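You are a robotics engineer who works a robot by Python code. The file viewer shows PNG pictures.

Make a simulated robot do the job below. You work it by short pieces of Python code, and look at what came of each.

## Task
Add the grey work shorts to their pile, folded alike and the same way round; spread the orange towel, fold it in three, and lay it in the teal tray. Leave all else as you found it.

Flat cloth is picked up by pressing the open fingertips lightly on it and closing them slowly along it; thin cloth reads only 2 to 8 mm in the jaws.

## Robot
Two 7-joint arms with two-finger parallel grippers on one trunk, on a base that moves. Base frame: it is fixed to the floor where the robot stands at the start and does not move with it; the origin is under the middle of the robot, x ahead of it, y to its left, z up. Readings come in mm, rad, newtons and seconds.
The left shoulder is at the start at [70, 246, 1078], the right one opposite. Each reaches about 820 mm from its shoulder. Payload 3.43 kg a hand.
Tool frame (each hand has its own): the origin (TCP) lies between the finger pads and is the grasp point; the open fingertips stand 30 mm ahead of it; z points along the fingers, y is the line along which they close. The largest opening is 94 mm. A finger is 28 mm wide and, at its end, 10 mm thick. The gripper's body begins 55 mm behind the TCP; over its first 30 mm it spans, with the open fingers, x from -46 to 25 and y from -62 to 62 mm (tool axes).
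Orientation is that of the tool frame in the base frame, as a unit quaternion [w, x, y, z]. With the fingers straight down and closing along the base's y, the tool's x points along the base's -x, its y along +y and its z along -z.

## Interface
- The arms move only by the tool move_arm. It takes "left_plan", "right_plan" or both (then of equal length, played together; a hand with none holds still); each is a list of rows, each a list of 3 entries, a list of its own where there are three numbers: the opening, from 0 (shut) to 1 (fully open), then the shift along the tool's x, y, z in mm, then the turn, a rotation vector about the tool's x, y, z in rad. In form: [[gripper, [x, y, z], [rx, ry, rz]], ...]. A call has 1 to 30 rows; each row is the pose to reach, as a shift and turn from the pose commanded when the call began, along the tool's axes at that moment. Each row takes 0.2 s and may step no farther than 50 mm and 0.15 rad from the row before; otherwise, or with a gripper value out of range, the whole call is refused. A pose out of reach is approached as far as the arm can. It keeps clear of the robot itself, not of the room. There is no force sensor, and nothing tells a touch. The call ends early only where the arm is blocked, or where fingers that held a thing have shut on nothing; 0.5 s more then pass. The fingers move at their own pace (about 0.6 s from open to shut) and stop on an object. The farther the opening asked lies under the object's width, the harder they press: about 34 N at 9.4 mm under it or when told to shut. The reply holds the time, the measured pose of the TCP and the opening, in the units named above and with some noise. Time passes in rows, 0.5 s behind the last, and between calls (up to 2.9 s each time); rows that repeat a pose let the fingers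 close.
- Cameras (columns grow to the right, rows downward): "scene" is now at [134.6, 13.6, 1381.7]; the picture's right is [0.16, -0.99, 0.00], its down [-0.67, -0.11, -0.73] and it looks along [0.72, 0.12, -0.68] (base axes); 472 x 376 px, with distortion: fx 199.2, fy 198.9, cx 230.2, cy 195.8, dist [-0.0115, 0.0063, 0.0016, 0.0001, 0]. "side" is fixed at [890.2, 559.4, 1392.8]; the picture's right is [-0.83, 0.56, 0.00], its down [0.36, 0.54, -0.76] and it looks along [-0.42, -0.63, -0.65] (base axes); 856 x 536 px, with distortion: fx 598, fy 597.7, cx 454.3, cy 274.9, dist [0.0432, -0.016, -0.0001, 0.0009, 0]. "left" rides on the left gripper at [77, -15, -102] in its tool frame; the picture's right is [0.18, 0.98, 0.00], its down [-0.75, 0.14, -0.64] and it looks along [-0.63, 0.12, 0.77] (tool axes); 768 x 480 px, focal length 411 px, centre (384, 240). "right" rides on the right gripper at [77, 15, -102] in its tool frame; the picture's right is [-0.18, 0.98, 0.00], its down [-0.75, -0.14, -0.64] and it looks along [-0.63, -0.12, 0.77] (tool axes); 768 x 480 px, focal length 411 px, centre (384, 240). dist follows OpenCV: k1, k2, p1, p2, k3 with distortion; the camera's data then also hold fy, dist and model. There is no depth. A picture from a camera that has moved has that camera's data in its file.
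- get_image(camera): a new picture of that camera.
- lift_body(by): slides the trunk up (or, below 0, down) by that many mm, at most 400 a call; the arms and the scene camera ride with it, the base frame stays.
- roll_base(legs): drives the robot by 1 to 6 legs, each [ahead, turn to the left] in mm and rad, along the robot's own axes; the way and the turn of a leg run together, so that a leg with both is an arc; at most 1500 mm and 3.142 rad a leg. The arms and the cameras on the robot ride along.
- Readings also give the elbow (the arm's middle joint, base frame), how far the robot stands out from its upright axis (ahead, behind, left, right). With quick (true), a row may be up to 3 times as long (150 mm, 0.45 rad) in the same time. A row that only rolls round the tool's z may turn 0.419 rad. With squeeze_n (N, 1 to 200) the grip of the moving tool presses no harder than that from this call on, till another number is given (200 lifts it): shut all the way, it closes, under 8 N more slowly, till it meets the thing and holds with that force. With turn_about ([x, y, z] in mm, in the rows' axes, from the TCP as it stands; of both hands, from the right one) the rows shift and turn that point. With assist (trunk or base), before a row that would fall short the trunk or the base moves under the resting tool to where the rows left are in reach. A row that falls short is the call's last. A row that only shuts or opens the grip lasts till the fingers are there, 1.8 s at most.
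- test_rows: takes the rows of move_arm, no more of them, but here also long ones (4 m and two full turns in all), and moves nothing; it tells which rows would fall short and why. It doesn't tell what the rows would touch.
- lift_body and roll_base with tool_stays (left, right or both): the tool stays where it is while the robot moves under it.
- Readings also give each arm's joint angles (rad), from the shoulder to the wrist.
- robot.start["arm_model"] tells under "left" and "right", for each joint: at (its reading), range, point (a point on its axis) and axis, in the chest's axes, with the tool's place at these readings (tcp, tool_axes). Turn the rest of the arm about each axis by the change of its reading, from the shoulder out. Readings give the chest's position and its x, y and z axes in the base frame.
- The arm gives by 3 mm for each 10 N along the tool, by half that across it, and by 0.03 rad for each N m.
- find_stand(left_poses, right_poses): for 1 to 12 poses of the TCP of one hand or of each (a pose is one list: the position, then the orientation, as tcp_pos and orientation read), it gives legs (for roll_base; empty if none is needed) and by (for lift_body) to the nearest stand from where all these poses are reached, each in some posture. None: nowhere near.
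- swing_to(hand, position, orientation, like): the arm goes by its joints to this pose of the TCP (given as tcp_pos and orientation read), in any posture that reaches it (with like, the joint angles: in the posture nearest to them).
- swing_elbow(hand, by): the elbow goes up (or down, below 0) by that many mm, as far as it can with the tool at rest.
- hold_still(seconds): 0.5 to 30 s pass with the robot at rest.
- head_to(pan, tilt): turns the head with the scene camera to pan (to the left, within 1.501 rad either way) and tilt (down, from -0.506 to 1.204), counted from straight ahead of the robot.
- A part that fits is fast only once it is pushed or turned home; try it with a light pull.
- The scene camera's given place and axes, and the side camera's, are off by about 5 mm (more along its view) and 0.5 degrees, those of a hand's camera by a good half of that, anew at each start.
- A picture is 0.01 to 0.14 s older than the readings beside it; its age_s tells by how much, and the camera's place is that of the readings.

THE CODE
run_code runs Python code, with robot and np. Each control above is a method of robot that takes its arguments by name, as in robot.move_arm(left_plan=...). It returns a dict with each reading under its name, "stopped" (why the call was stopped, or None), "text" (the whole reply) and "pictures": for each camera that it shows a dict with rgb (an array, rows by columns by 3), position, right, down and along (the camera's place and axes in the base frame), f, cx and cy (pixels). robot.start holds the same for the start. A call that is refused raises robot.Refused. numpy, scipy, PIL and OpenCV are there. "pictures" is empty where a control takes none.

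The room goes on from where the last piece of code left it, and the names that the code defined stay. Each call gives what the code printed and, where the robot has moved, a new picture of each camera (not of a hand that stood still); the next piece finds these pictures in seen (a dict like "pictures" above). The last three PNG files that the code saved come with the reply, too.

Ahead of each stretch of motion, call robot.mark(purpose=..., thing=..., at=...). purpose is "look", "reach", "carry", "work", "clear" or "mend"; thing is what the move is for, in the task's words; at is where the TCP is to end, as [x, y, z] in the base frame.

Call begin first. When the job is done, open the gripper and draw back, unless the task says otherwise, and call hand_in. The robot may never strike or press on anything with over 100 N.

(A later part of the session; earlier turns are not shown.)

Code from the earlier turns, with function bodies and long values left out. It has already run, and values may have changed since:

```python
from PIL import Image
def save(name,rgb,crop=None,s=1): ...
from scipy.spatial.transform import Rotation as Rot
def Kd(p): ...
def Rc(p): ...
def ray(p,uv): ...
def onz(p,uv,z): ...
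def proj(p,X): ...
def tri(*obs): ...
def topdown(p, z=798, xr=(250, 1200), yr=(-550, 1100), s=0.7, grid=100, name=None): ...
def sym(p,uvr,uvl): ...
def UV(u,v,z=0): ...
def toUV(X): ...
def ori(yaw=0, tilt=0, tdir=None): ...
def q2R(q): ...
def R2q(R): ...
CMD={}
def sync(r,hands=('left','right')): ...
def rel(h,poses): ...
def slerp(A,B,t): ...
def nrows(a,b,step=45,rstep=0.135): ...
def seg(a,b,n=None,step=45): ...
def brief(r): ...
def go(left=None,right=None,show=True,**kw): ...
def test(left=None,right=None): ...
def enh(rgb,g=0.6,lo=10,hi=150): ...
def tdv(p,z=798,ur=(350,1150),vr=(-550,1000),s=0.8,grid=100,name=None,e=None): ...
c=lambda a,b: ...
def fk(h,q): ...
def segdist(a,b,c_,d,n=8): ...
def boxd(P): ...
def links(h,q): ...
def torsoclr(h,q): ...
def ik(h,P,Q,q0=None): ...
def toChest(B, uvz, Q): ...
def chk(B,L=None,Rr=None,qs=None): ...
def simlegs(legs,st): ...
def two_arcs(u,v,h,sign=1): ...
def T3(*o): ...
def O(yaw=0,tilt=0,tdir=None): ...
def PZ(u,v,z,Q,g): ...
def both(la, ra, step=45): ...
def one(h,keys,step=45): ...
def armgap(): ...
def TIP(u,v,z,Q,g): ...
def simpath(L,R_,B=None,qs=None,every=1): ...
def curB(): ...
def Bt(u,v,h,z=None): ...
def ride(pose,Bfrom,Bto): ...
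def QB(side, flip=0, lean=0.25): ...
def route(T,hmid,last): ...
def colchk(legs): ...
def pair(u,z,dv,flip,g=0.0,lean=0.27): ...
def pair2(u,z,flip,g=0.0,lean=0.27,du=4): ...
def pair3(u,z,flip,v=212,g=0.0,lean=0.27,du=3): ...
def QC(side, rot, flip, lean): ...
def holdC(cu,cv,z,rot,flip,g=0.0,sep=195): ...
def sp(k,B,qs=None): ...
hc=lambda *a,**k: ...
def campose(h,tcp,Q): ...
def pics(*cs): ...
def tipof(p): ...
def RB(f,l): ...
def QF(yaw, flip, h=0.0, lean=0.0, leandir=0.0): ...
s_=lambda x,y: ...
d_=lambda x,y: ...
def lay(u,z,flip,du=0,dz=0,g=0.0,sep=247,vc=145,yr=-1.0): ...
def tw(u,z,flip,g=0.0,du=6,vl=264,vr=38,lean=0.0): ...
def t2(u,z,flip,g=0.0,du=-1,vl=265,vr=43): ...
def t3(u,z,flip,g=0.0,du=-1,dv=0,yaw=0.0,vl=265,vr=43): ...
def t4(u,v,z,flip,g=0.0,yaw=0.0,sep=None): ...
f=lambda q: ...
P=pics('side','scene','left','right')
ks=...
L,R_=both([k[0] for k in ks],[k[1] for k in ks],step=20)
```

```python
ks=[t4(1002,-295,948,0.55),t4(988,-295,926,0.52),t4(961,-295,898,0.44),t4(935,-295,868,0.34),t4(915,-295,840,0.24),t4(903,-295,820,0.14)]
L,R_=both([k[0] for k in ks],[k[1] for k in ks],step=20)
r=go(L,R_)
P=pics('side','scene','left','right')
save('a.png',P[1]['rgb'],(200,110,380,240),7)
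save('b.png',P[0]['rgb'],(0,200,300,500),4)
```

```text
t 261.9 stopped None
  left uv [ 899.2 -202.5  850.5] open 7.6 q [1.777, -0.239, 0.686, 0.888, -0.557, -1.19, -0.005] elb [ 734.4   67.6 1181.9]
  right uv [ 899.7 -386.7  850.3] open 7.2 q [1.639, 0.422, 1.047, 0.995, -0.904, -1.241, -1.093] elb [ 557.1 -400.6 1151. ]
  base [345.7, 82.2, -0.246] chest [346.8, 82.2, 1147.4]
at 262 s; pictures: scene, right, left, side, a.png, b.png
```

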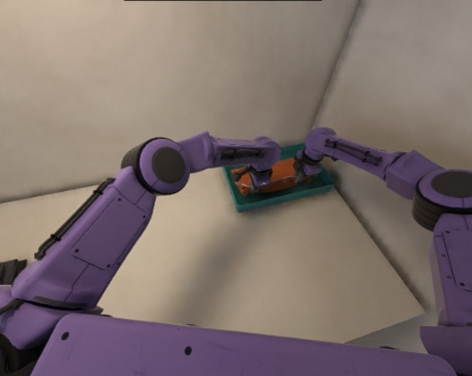

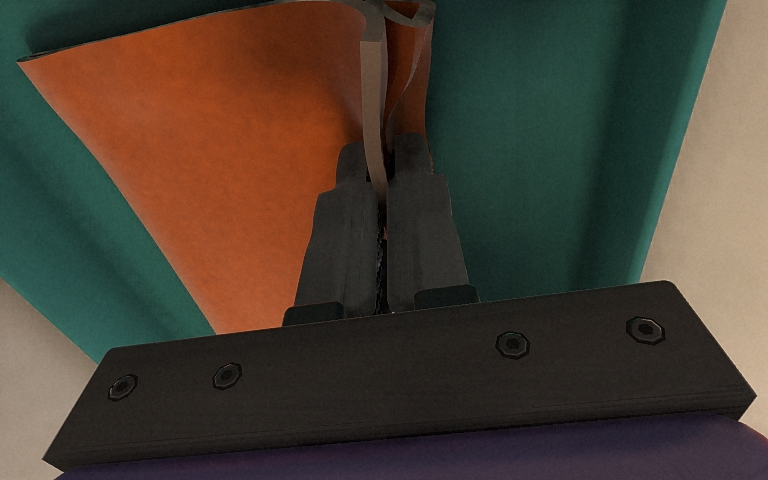

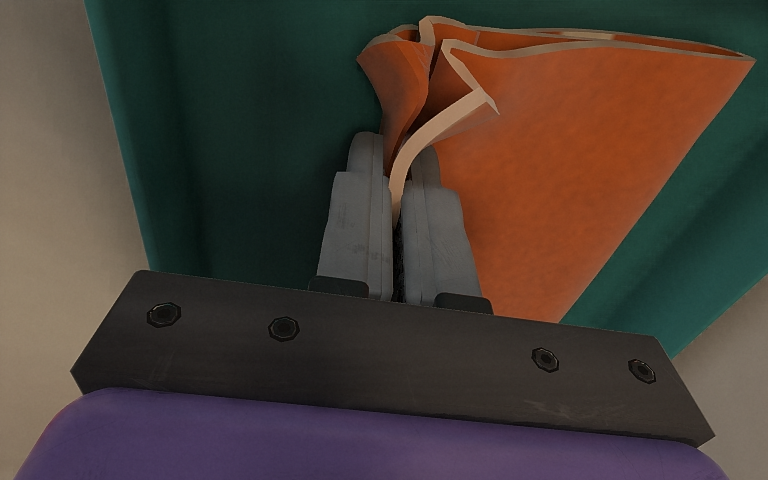

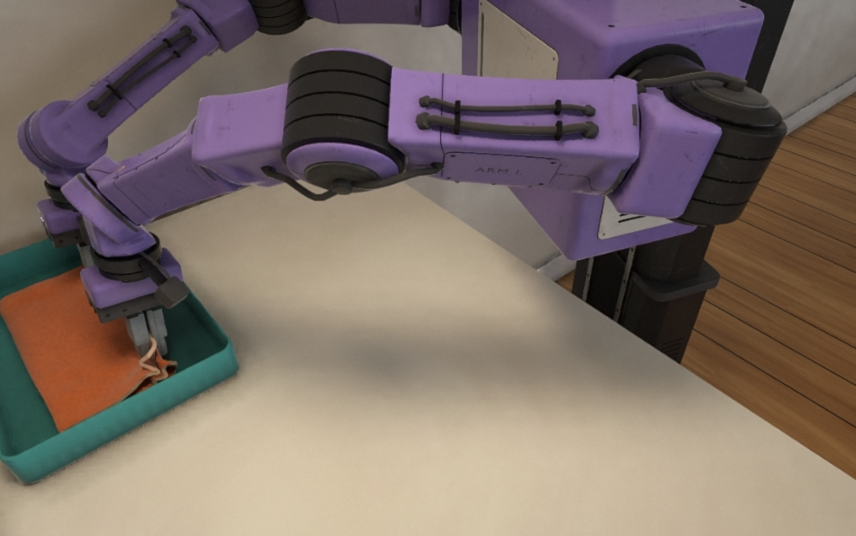

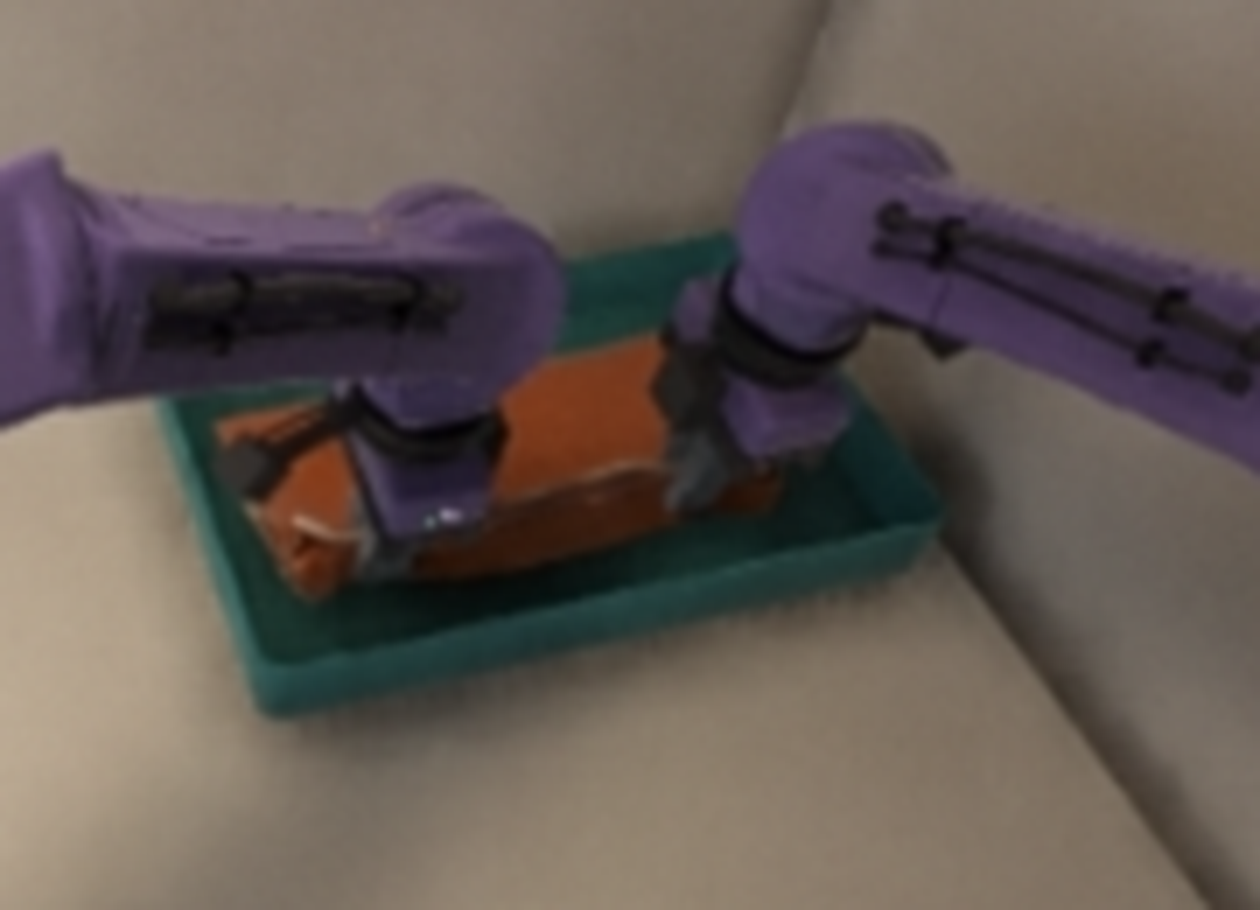

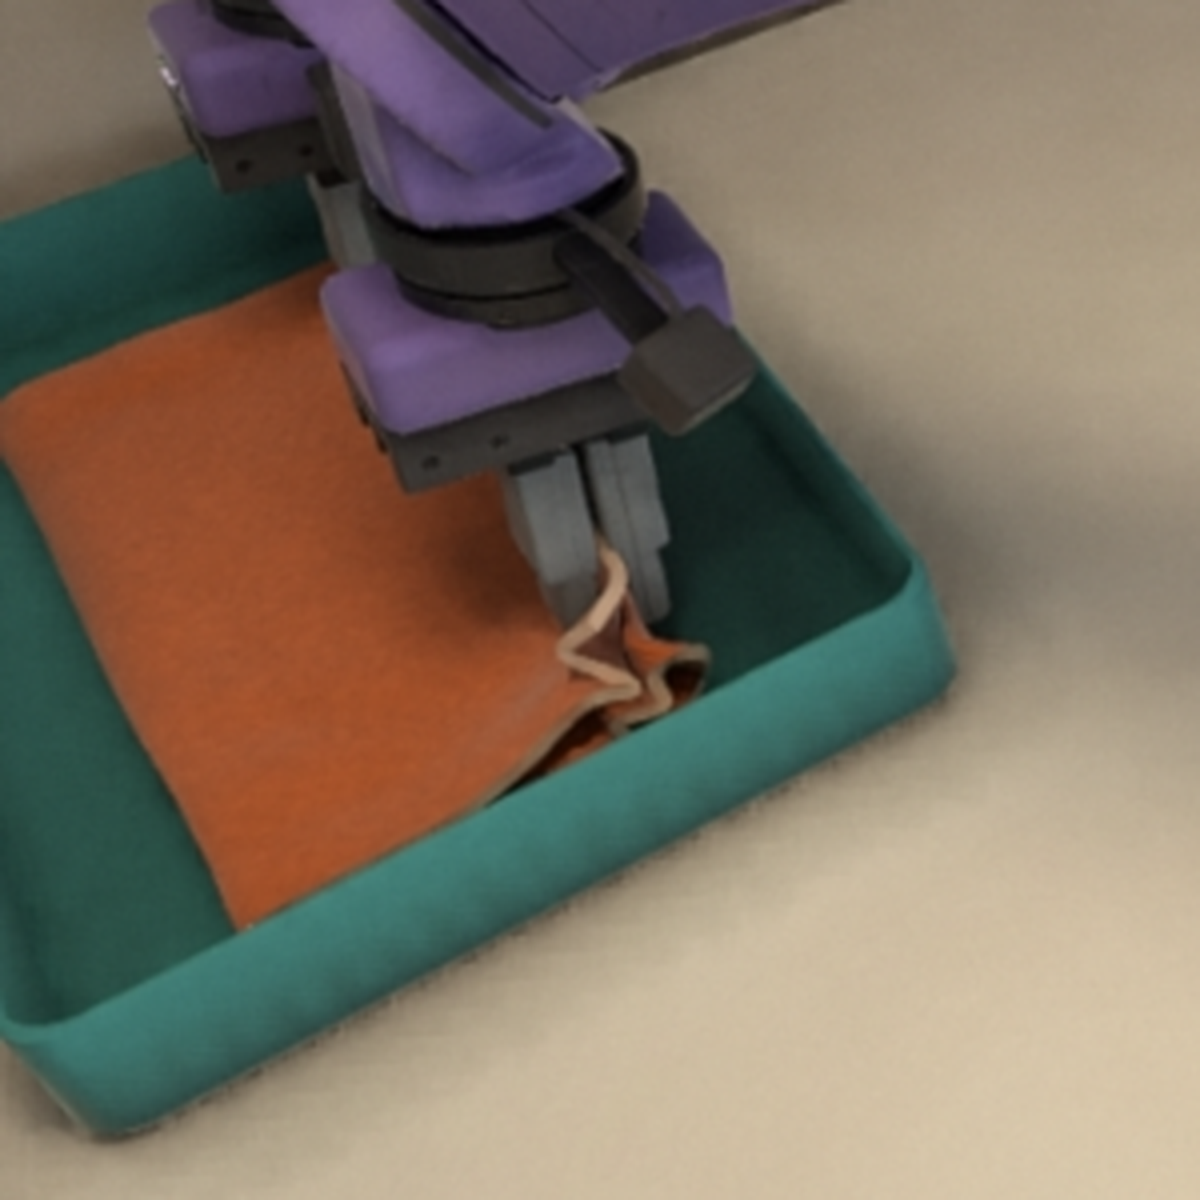

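```python
k0=t4(903,-295,820,0.14)
a1=t4(888,-295,819,0.12,0.4)
L=seg(k0[0],a1[0],4)+[a1[0]];R_=seg(k0[1],a1[1],4)+[a1[1]]
prev=a1
for k,n in ((t4(882,-295,836,0.12,0.4),2),(t4(876,-295,866,0.14,0.4),2),(t4(865,-293,915,0.25,0.45),2)):
    L+=seg(prev[0],k[0],n);R_+=seg(prev[1],k[1],n);prev=k
print(len(L),robot.test_rows(left_plan=rel('left',L),right_plan=rel('right',R_))['text'][:200])
robot.mark(purpose='clear',thing='folded orange towel in the teal tray',at=[float(x) for x in prev[0][0]])
r=go(L,R_)
P=pics('side','scene','left','right')
save('a.png',P[1]['rgb'],(200,110,380,240),7)
save('b.png',P[0]['rgb'],(0,200,300,500),4)
a=tdv(P[2],z=815,ur=(800,1100),vr=(-510,-90),s=1.8,grid=50)
b=tdv(P[3],z=815,ur=(800,1100),vr=(-510,-90),s=1.8,grid=50)
Image.fromarray(np.hstack([a,b])).save('c.png')
```

```text
11 every row is in reach
t 265.1 stopped None
  left uv [ 857.2 -200.2  944.5] open 42.5 q [2.129, -0.208, 0.737, 1.26, -0.576, -1.154, 0.185] elb [ 711.2   84.5 1278. ]
  right uv [ 858.3 -385.3  943.5] open 43.2 q [1.908, 0.677, 1.018, 1.44, -0.995, -1.232, -0.915] elb [ 493.9 -448.4 1213. ]
  base [345.7, 82.2, -0.246] chest [346.5, 82.2, 1148.2]
at 265 s; pictures: scene, right, left, side, a.png, b.png, c.png
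```

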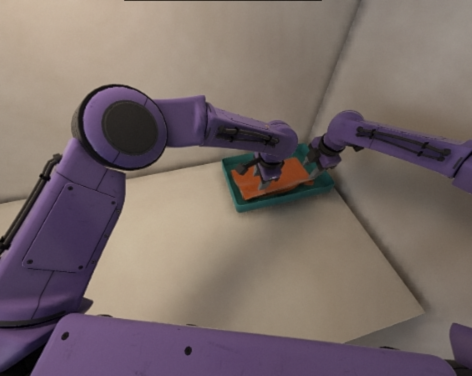

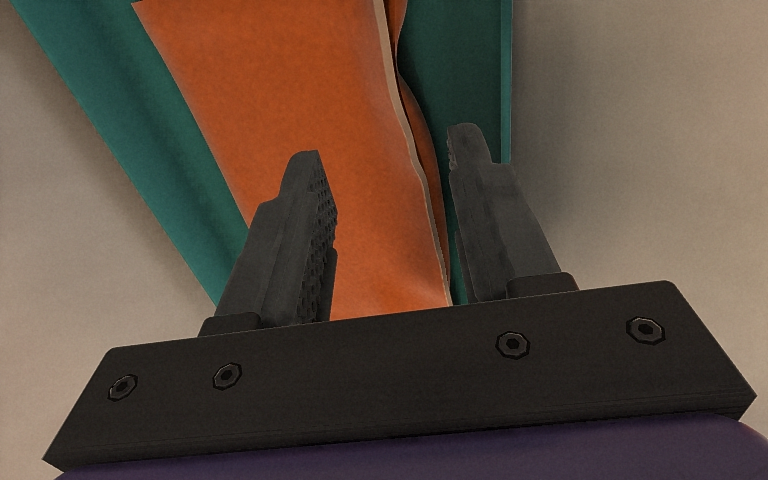

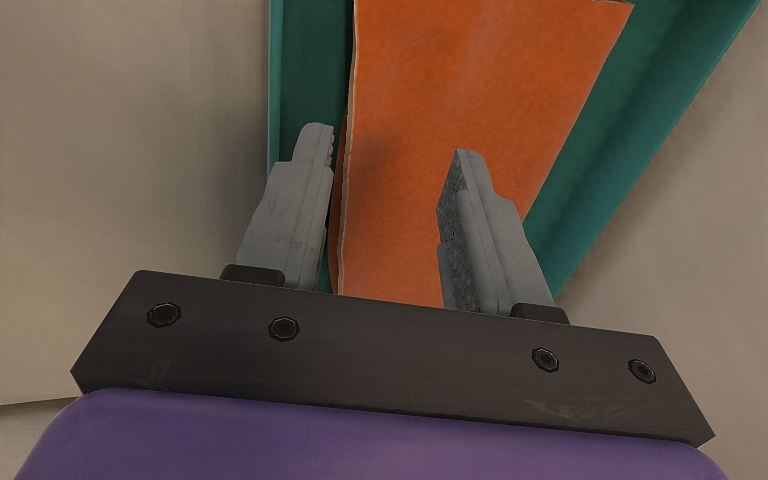

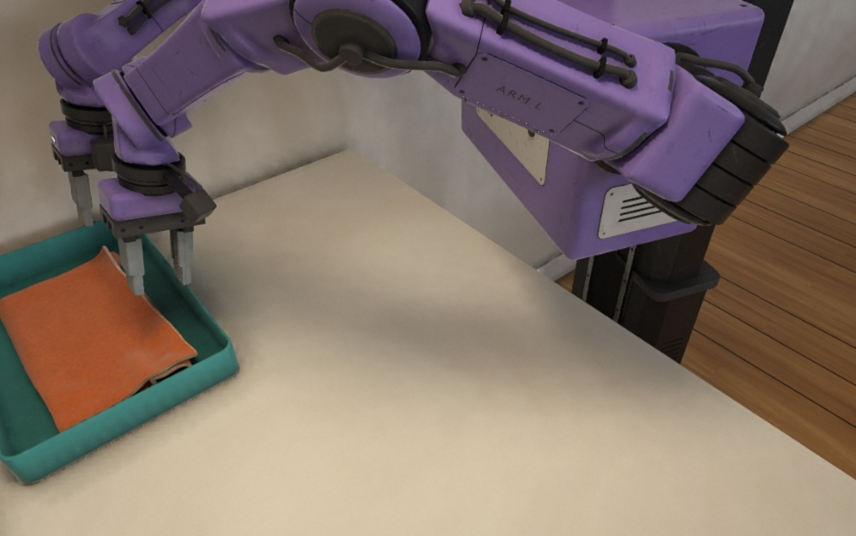

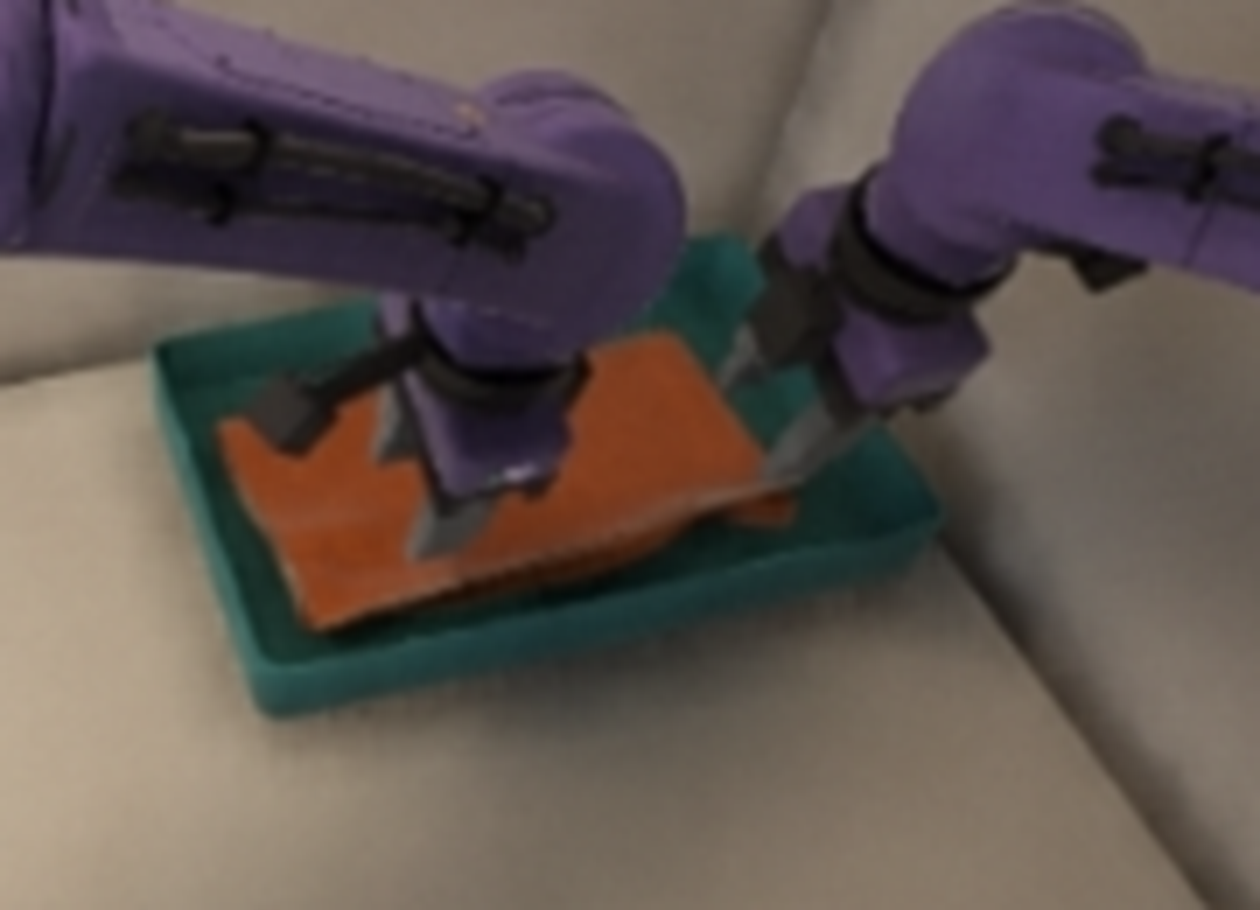

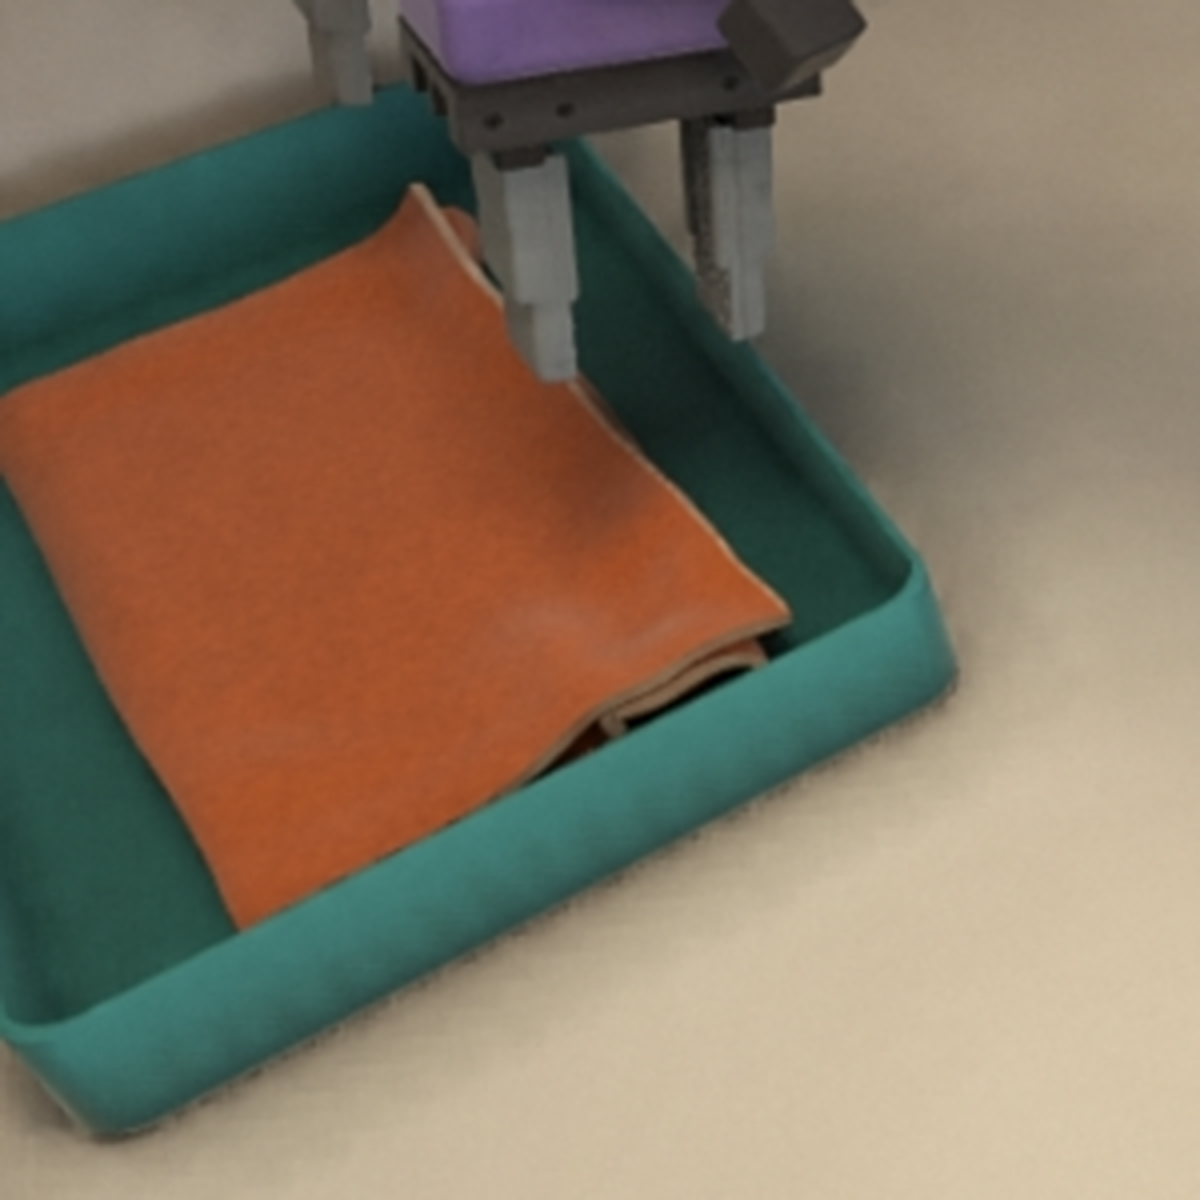

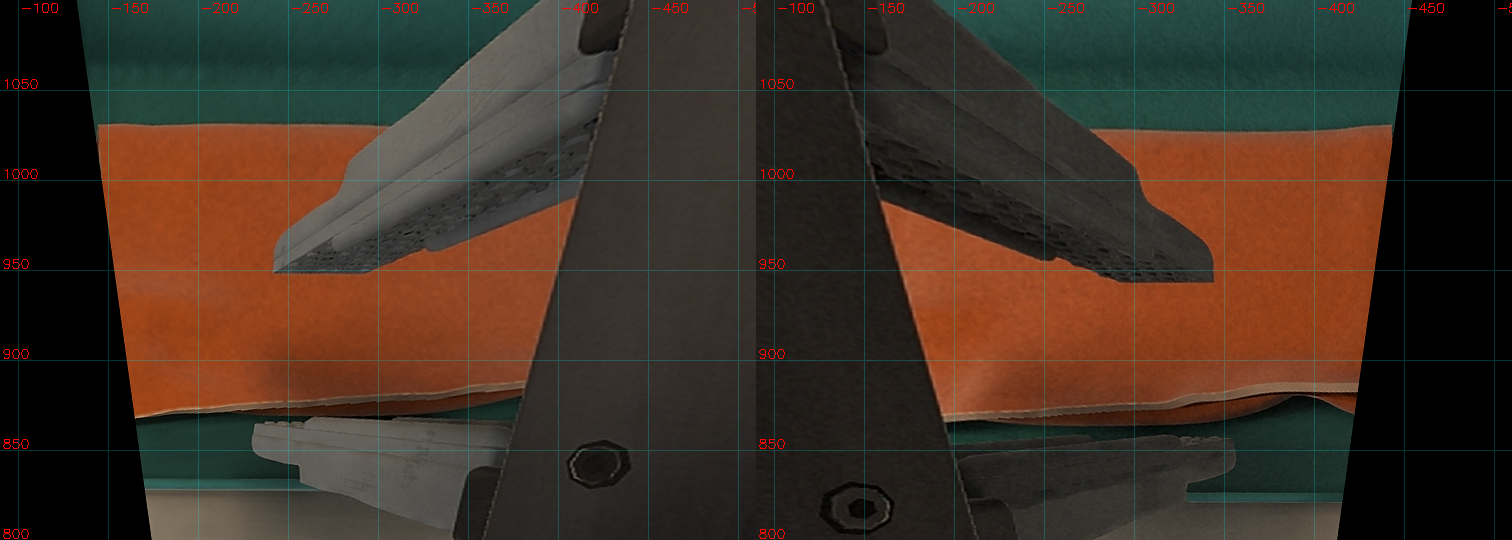

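```python
P=pics('side','scene','left','right')
def curve_tri(pa,ptsa,pb,ptsb):
    pb_=np.array(ptsb,float);tt=np.linspace(0,len(pb_)-1,200)
    dense=np.c_[np.interp(tt,range(len(pb_)),pb_[:,0]),np.interp(tt,range(len(pb_)),pb_[:,1])]
    for a in ptsa:
        best=min((T3((pa,a),(pb,tuple(b))) for b in dense),key=lambda x:max(x[1]))
        print(a,best[0],best[1])
edgeR=[(378,0),(384,40),(392,85),(405,125),(421,175),(435,230),(449,300)]
edgeL=[(355,0),(354,60),(349,120),(344,200),(341,290)]
curve_tri(P[3],edgeR[2:],P[2],edgeL)
print('side vs right')
side=[(104,246.3),(113,260),(124,275),(143,296),(160,314),(178,334),(197,353)]
curve_tri(P[3],edgeR,P[0],side)
save('a.png',enh(P[3]['rgb']) if False else P[3]['rgb'],(300,0,540,310),4)
save('b.png',P[0]['rgb'],(60,220,240,420),7)
```

```text
(392, 85) [ 890.4 -375.1  797.3] [0.0, 0.0]
(405, 125) [ 889.5 -343.6  786.3] [0.0, 0.0]
(421, 175) [ 889.4 -290.1  764.1] [0.0, 0.0]
(435, 230) [ 889.5 -214.9  741.9] [0.0, 0.0]
(449, 300) [ 874.4 -169.7  788.5] [0.2, 0.2]
side vs right
(378, 0) [ 879.2 -427.3  833.8] [0.0, 0.0]
(384, 40) [ 879.5 -410.2  834.1] [0.0, 0.0]
(392, 85) [ 879.5 -388.4  833.9] [0.1, 0.1]
(405, 125) [ 878.2 -362.5  826.5] [0.1, 0.1]
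(421, 175) [ 874.6 -325.8  821.1] [0.0, 0.0]
(435, 230) [ 870.7 -280.2  820.1] [0.1, 0.1]
(449, 300) [ 866.3 -210.4  823.2] [0.0, 0.0]
at 265 s; pictures: a.png, b.png
```

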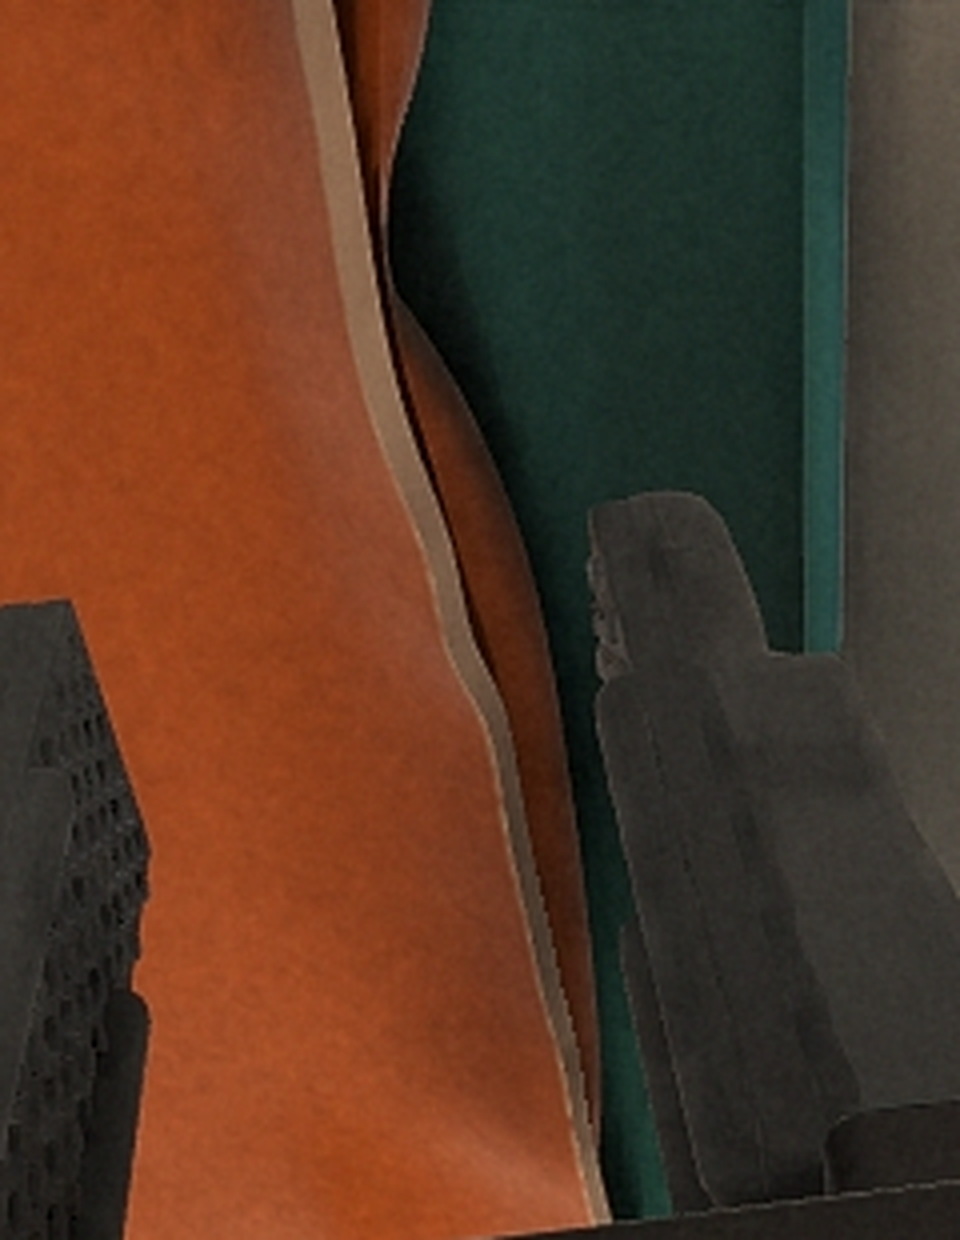

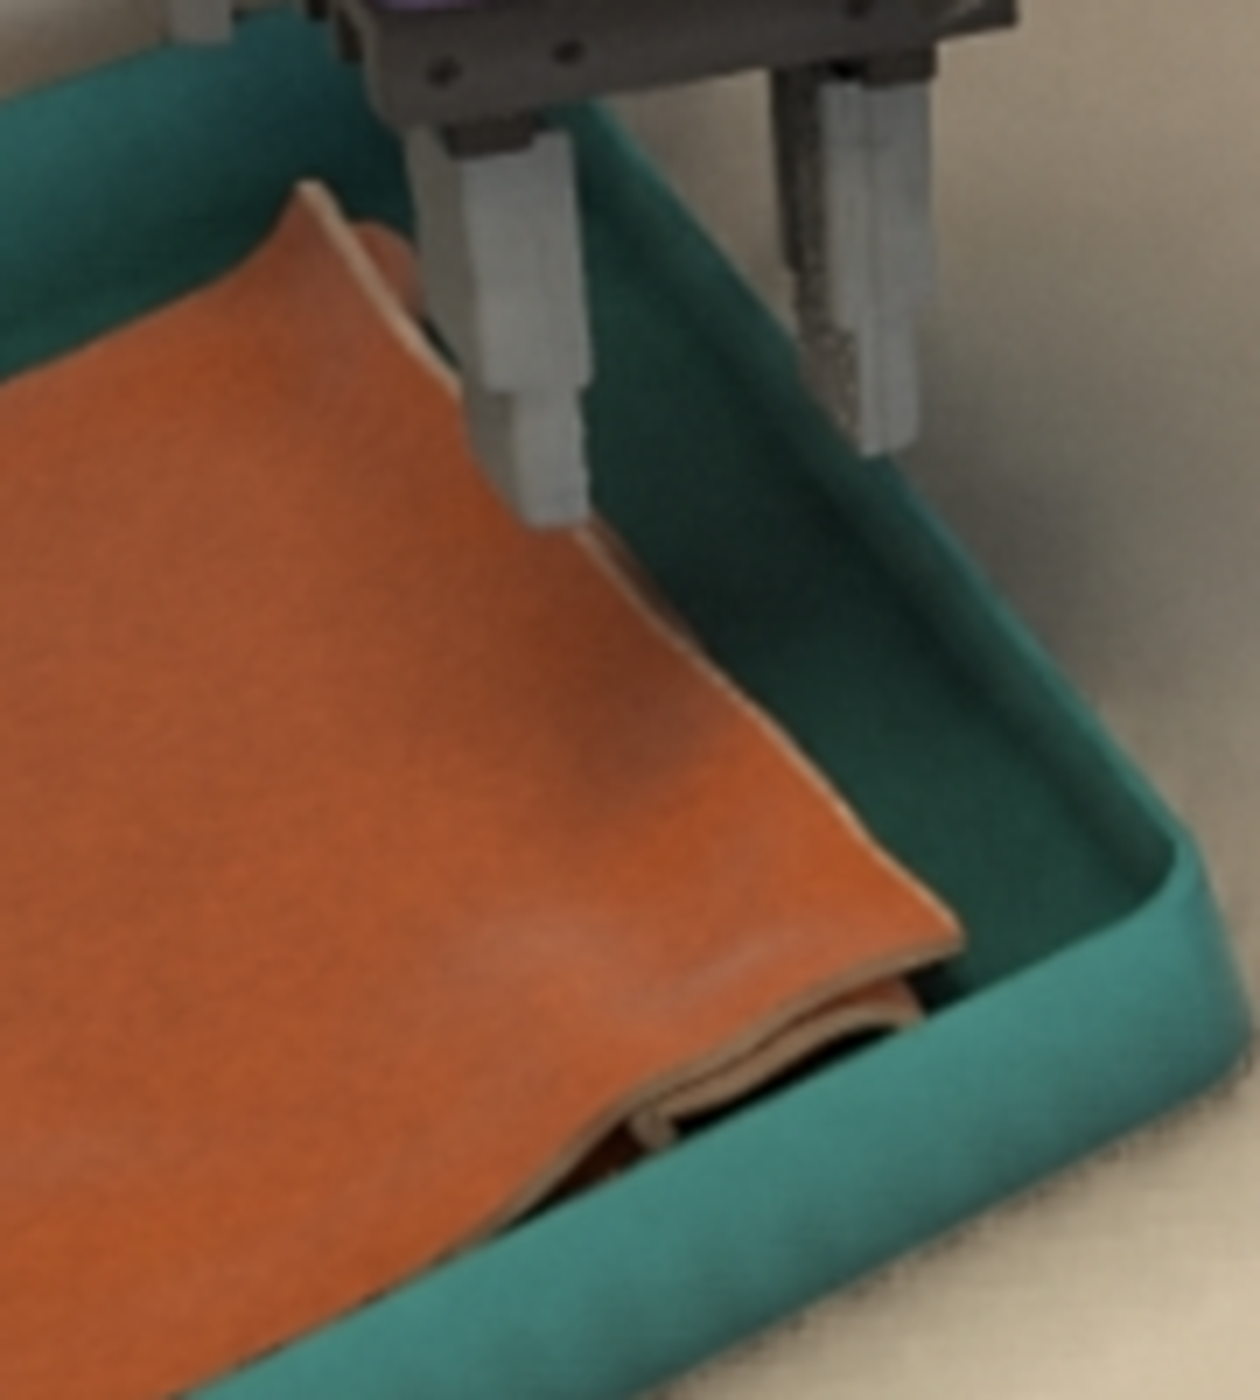

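```python
def RT(u,v,z,flip=0.1,g=0.0): return TIP(u,v,z,QB(-1,flip,0),g)
R_=[];prev=CMD['right']
for k,n in ((RT(905,-391,862,0.15,0.0),3),(RT(910,-392,824,0.12),2),(RT(890,-392,819,0.1),2),(RT(872,-392,817,0.08),2),(RT(869,-391,835,0.08),1),(RT(872,-385,885,0.15),2)):
    R_+=seg(prev,k,n);prev=k
kl=TIP(905,-75,912,QB(1,0.25,0),1.0)
L=seg(CMD['left'],kl,7);L+=[kl]*(len(R_)-len(L))
print(len(L),robot.test_rows(left_plan=rel('left',L),right_plan=rel('right',R_))['text'][:200])
robot.mark(purpose='work',thing='orange towel (smooth the raised edge)',at=[float(x) for x in RT(872,-392,817,0.08)[0]])
r=go(L,R_)
P=pics('side','scene','left','right')
save('a.png',P[1]['rgb'],(200,110,380,240),7)
save('b.png',P[0]['rgb'],(0,200,300,500),4)
```

```text
12 every row is in reach
t 268.0 stopped None
  left uv [897.8 -74.8 940.2] open 94.0 q [2.279, 0.099, 0.607, 1.642, -0.747, -0.948, 0.082] elb [ 731.   173.6 1318. ]
  right uv [ 869.  -384.5  914.2] open 0.0 q [1.82, 0.576, 1.031, 1.281, -0.918, -1.311, -0.953] elb [ 521.1 -431.5 1196. ]
  base [345.7, 82.2, -0.246] chest [347.3, 82.3, 1147.4]
at 268 s; pictures: scene, right, left, side, a.png, b.png
```

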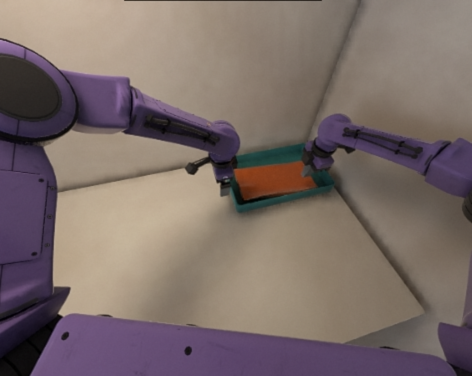

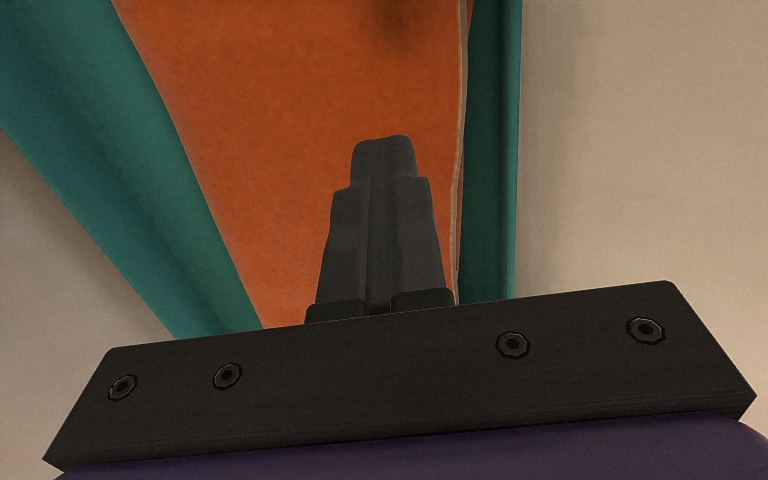

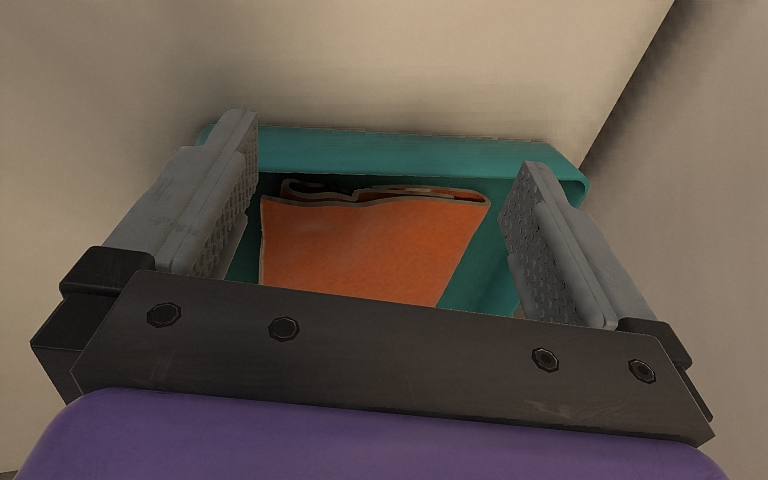

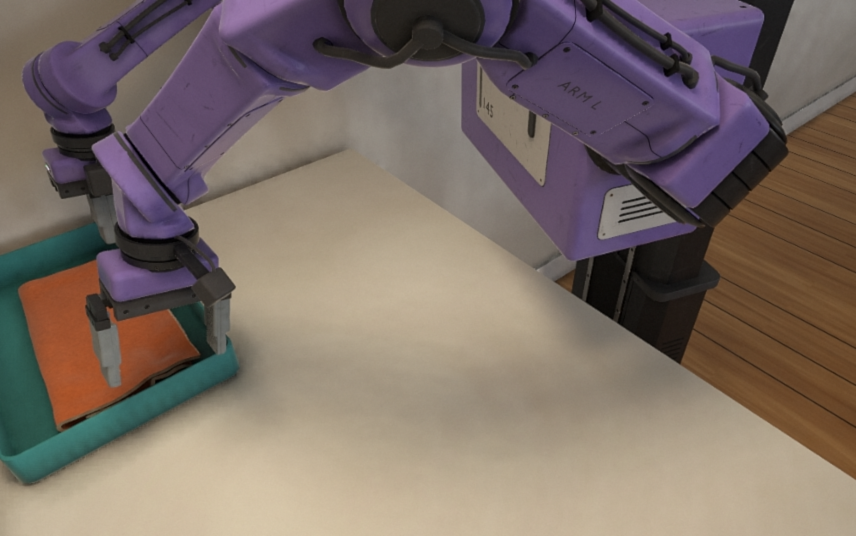

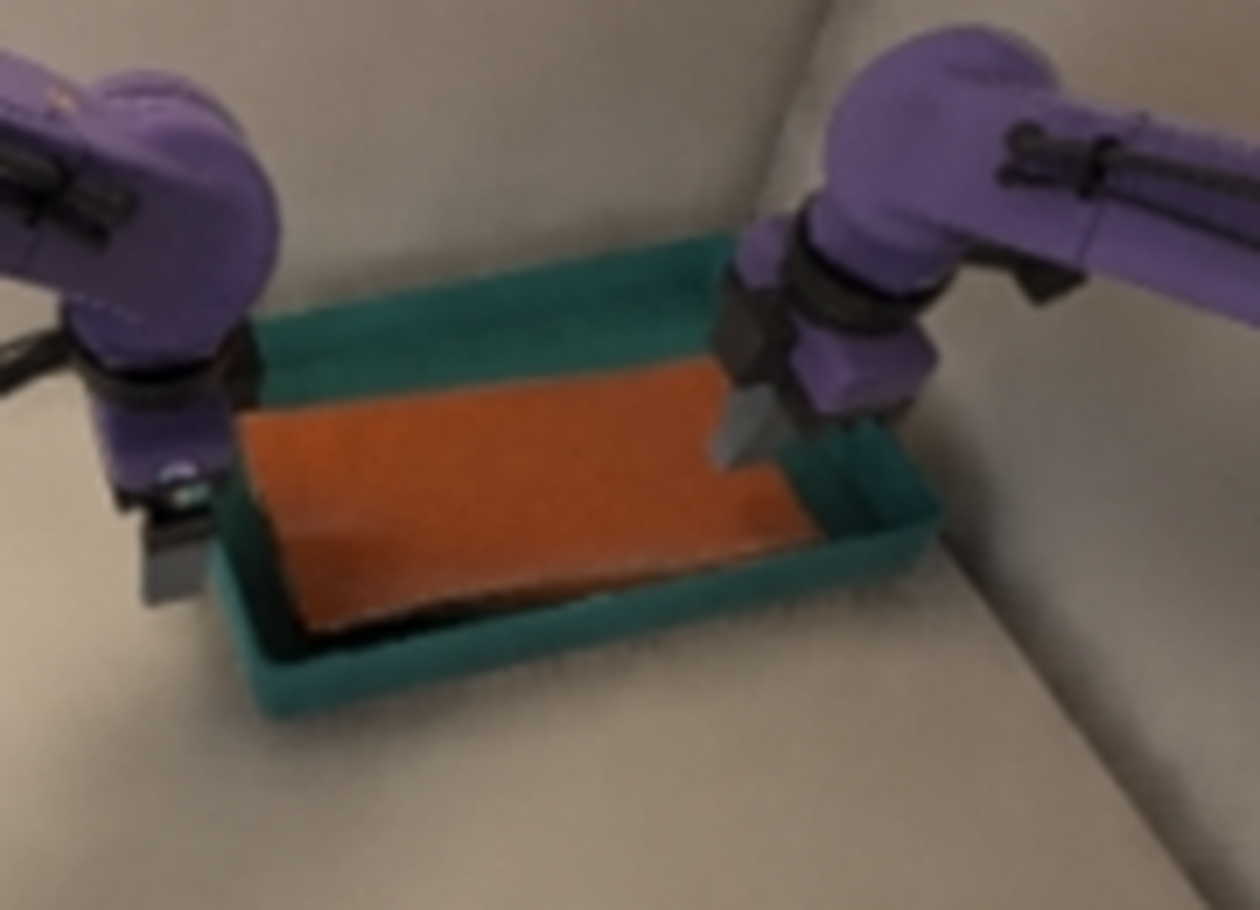

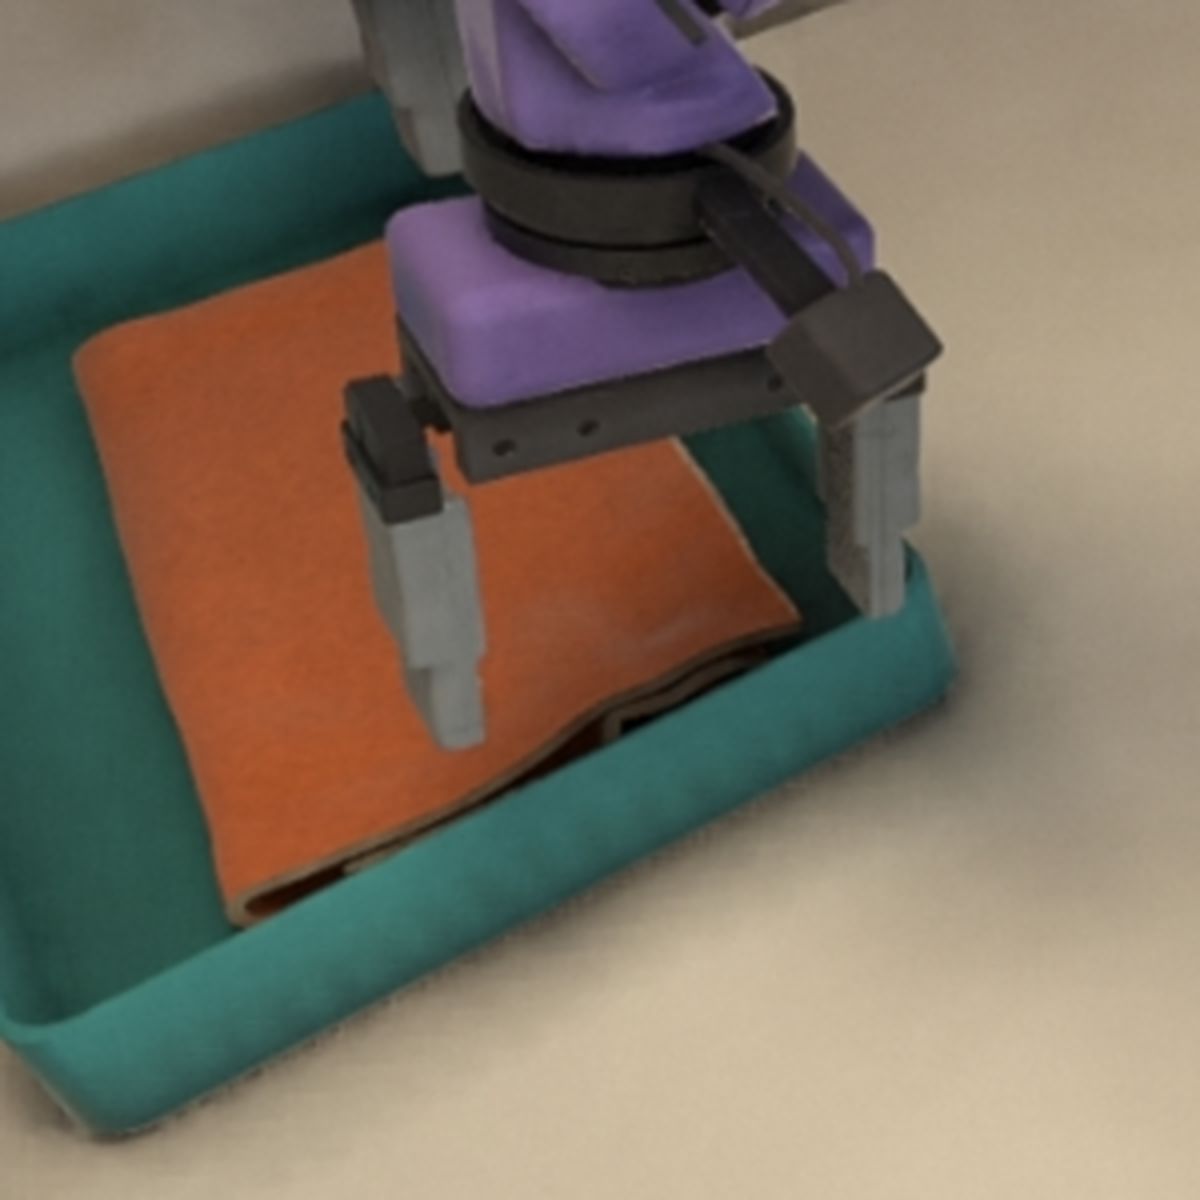

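```python
save('a.png',enh(P[2]['rgb'],*( (0.6,) if enh.__code__.co_argcount==2 else ())) if False else np.clip(P[2]['rgb'].astype(float)*1.7,0,255).astype('u1'),(245,160,505,250),6)
a=tdv(P[2],z=815,ur=(800,1100),vr=(-510,-90),s=1.8,grid=50)
b=tdv(P[3],z=815,ur=(800,1100),vr=(-510,-90),s=1.8,grid=50)
Image.fromarray(np.hstack([a,b])).save('c.png')
print('topcorner',T3((P[2],(262,197)),(P[0],(200,356))))
print('farfold',T3((P[2],(489,202)),(P[0],(58,428))))
for p in ((281,188),(320,186),(330,190),(355,194),(362,189)): print(p,toUV(onz(P[2],p,810)))
print('far right',toUV(onz(P[0],(18.5,289),812)))
```

```text
topcorner (array([ 862.4, -145.8,  824.4]), [3.1, 3.1])
farfold (array([1022.5, -151.1,  820.4]), [2.7, 2.7])
(281, 188) [ 877.1 -151.3  810. ]
(320, 186) [ 901.8 -149.3  810. ]
(330, 190) [ 908.7 -152.4  810. ]
(355, 194) [ 926.2 -155.4  810. ]
(362, 189) [ 930.4 -151.3  810. ]
far right [ 998.9 -448.1  812. ]
at 268 s; pictures: a.png, c.png
```

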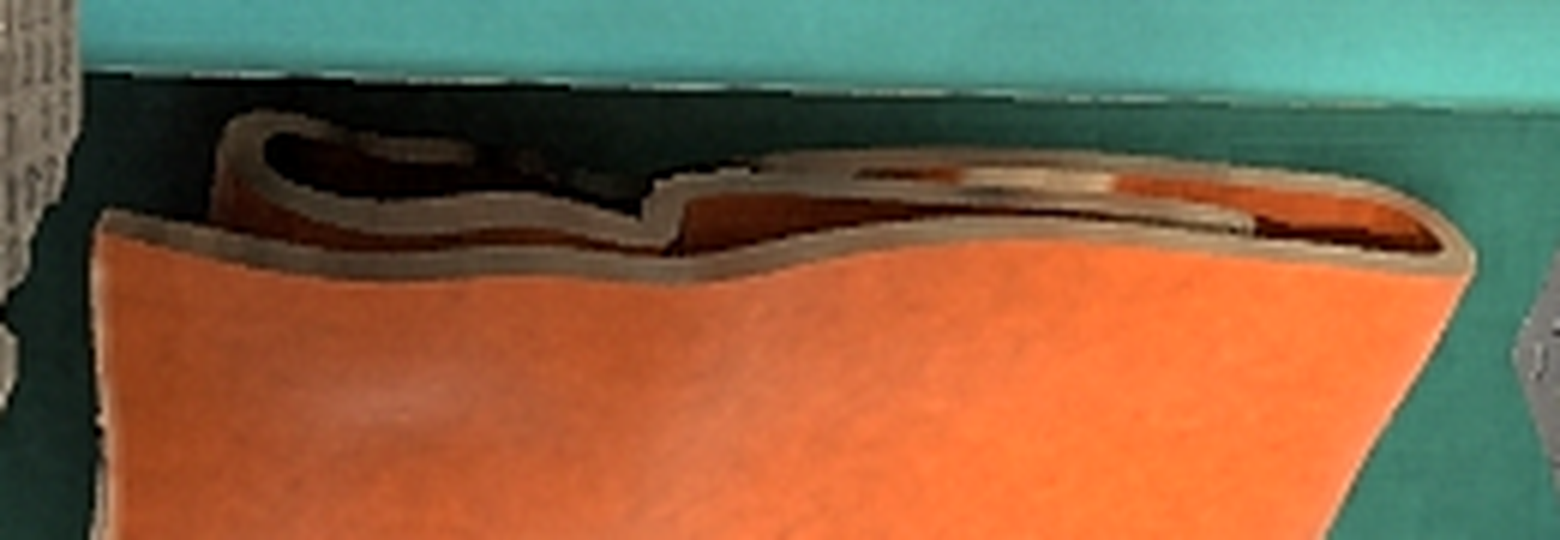

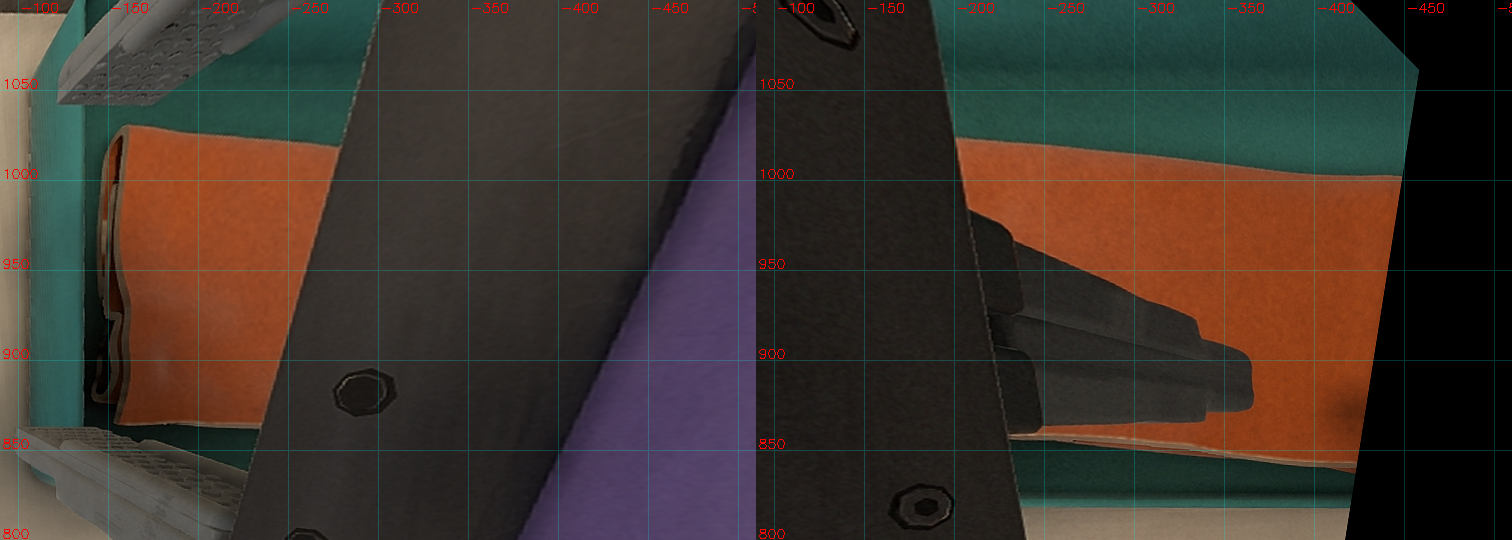

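```python
kr=[TIP(845,-335,935,Rot.from_rotvec([0,0,-0.05])*QB(-1,0.15,0),0.6),TIP(765,-235,975,Rot.from_rotvec([0,0,-0.2])*QB(-1,0.15,0),1.0)]
kl=[TIP(880,-35,940,Rot.from_rotvec([0,0,-0.05])*QB(1,0.2,0),1.0),TIP(820,45,975,Rot.from_rotvec([0,0,-0.2])*QB(1,0.15,0),1.0)]
L,R_=both(kl,kr,step=35)
print(len(L),robot.test_rows(left_plan=rel('left',L),right_plan=rel('right',R_))['text'][:200])
robot.mark(purpose='clear',thing='orange towel in the teal tray',at=[float(x) for x in kr[-1][0]])
r=go(L,R_)
P=pics('side','scene')
save('a.png',P[1]['rgb'],(200,110,380,240),7)
save('b.png',P[0]['rgb'],(0,200,300,500),4)
a=tdv(P[0],z=852,ur=(780,1120),vr=(-540,-60),s=1.6,grid=50)
b=tdv(P[1],z=852,ur=(780,1120),vr=(-540,-60),s=1.6,grid=50)
Image.fromarray(np.hstack([a,b])).save('c.png')
```

```text
7 every row is in reach
t 270.3 stopped None
  left uv [ 815.5   46.2 1004.1] open 94.0 q [2.67, 0.527, 0.545, 2.178, -0.737, -1.051, -0.106] elb [ 684.3  320.4 1366. ]
  right uv [ 761.3 -233.6 1004.2] open 94.0 q [2.232, 0.599, 0.974, 1.939, -0.86, -1.363, -0.199] elb [ 478.9 -422.4 1290. ]
  base [345.7, 82.2, -0.246] chest [346.9, 82.5, 1147.4]
at 270 s; pictures: scene, right, left, side, a.png, b.png, c.png
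```

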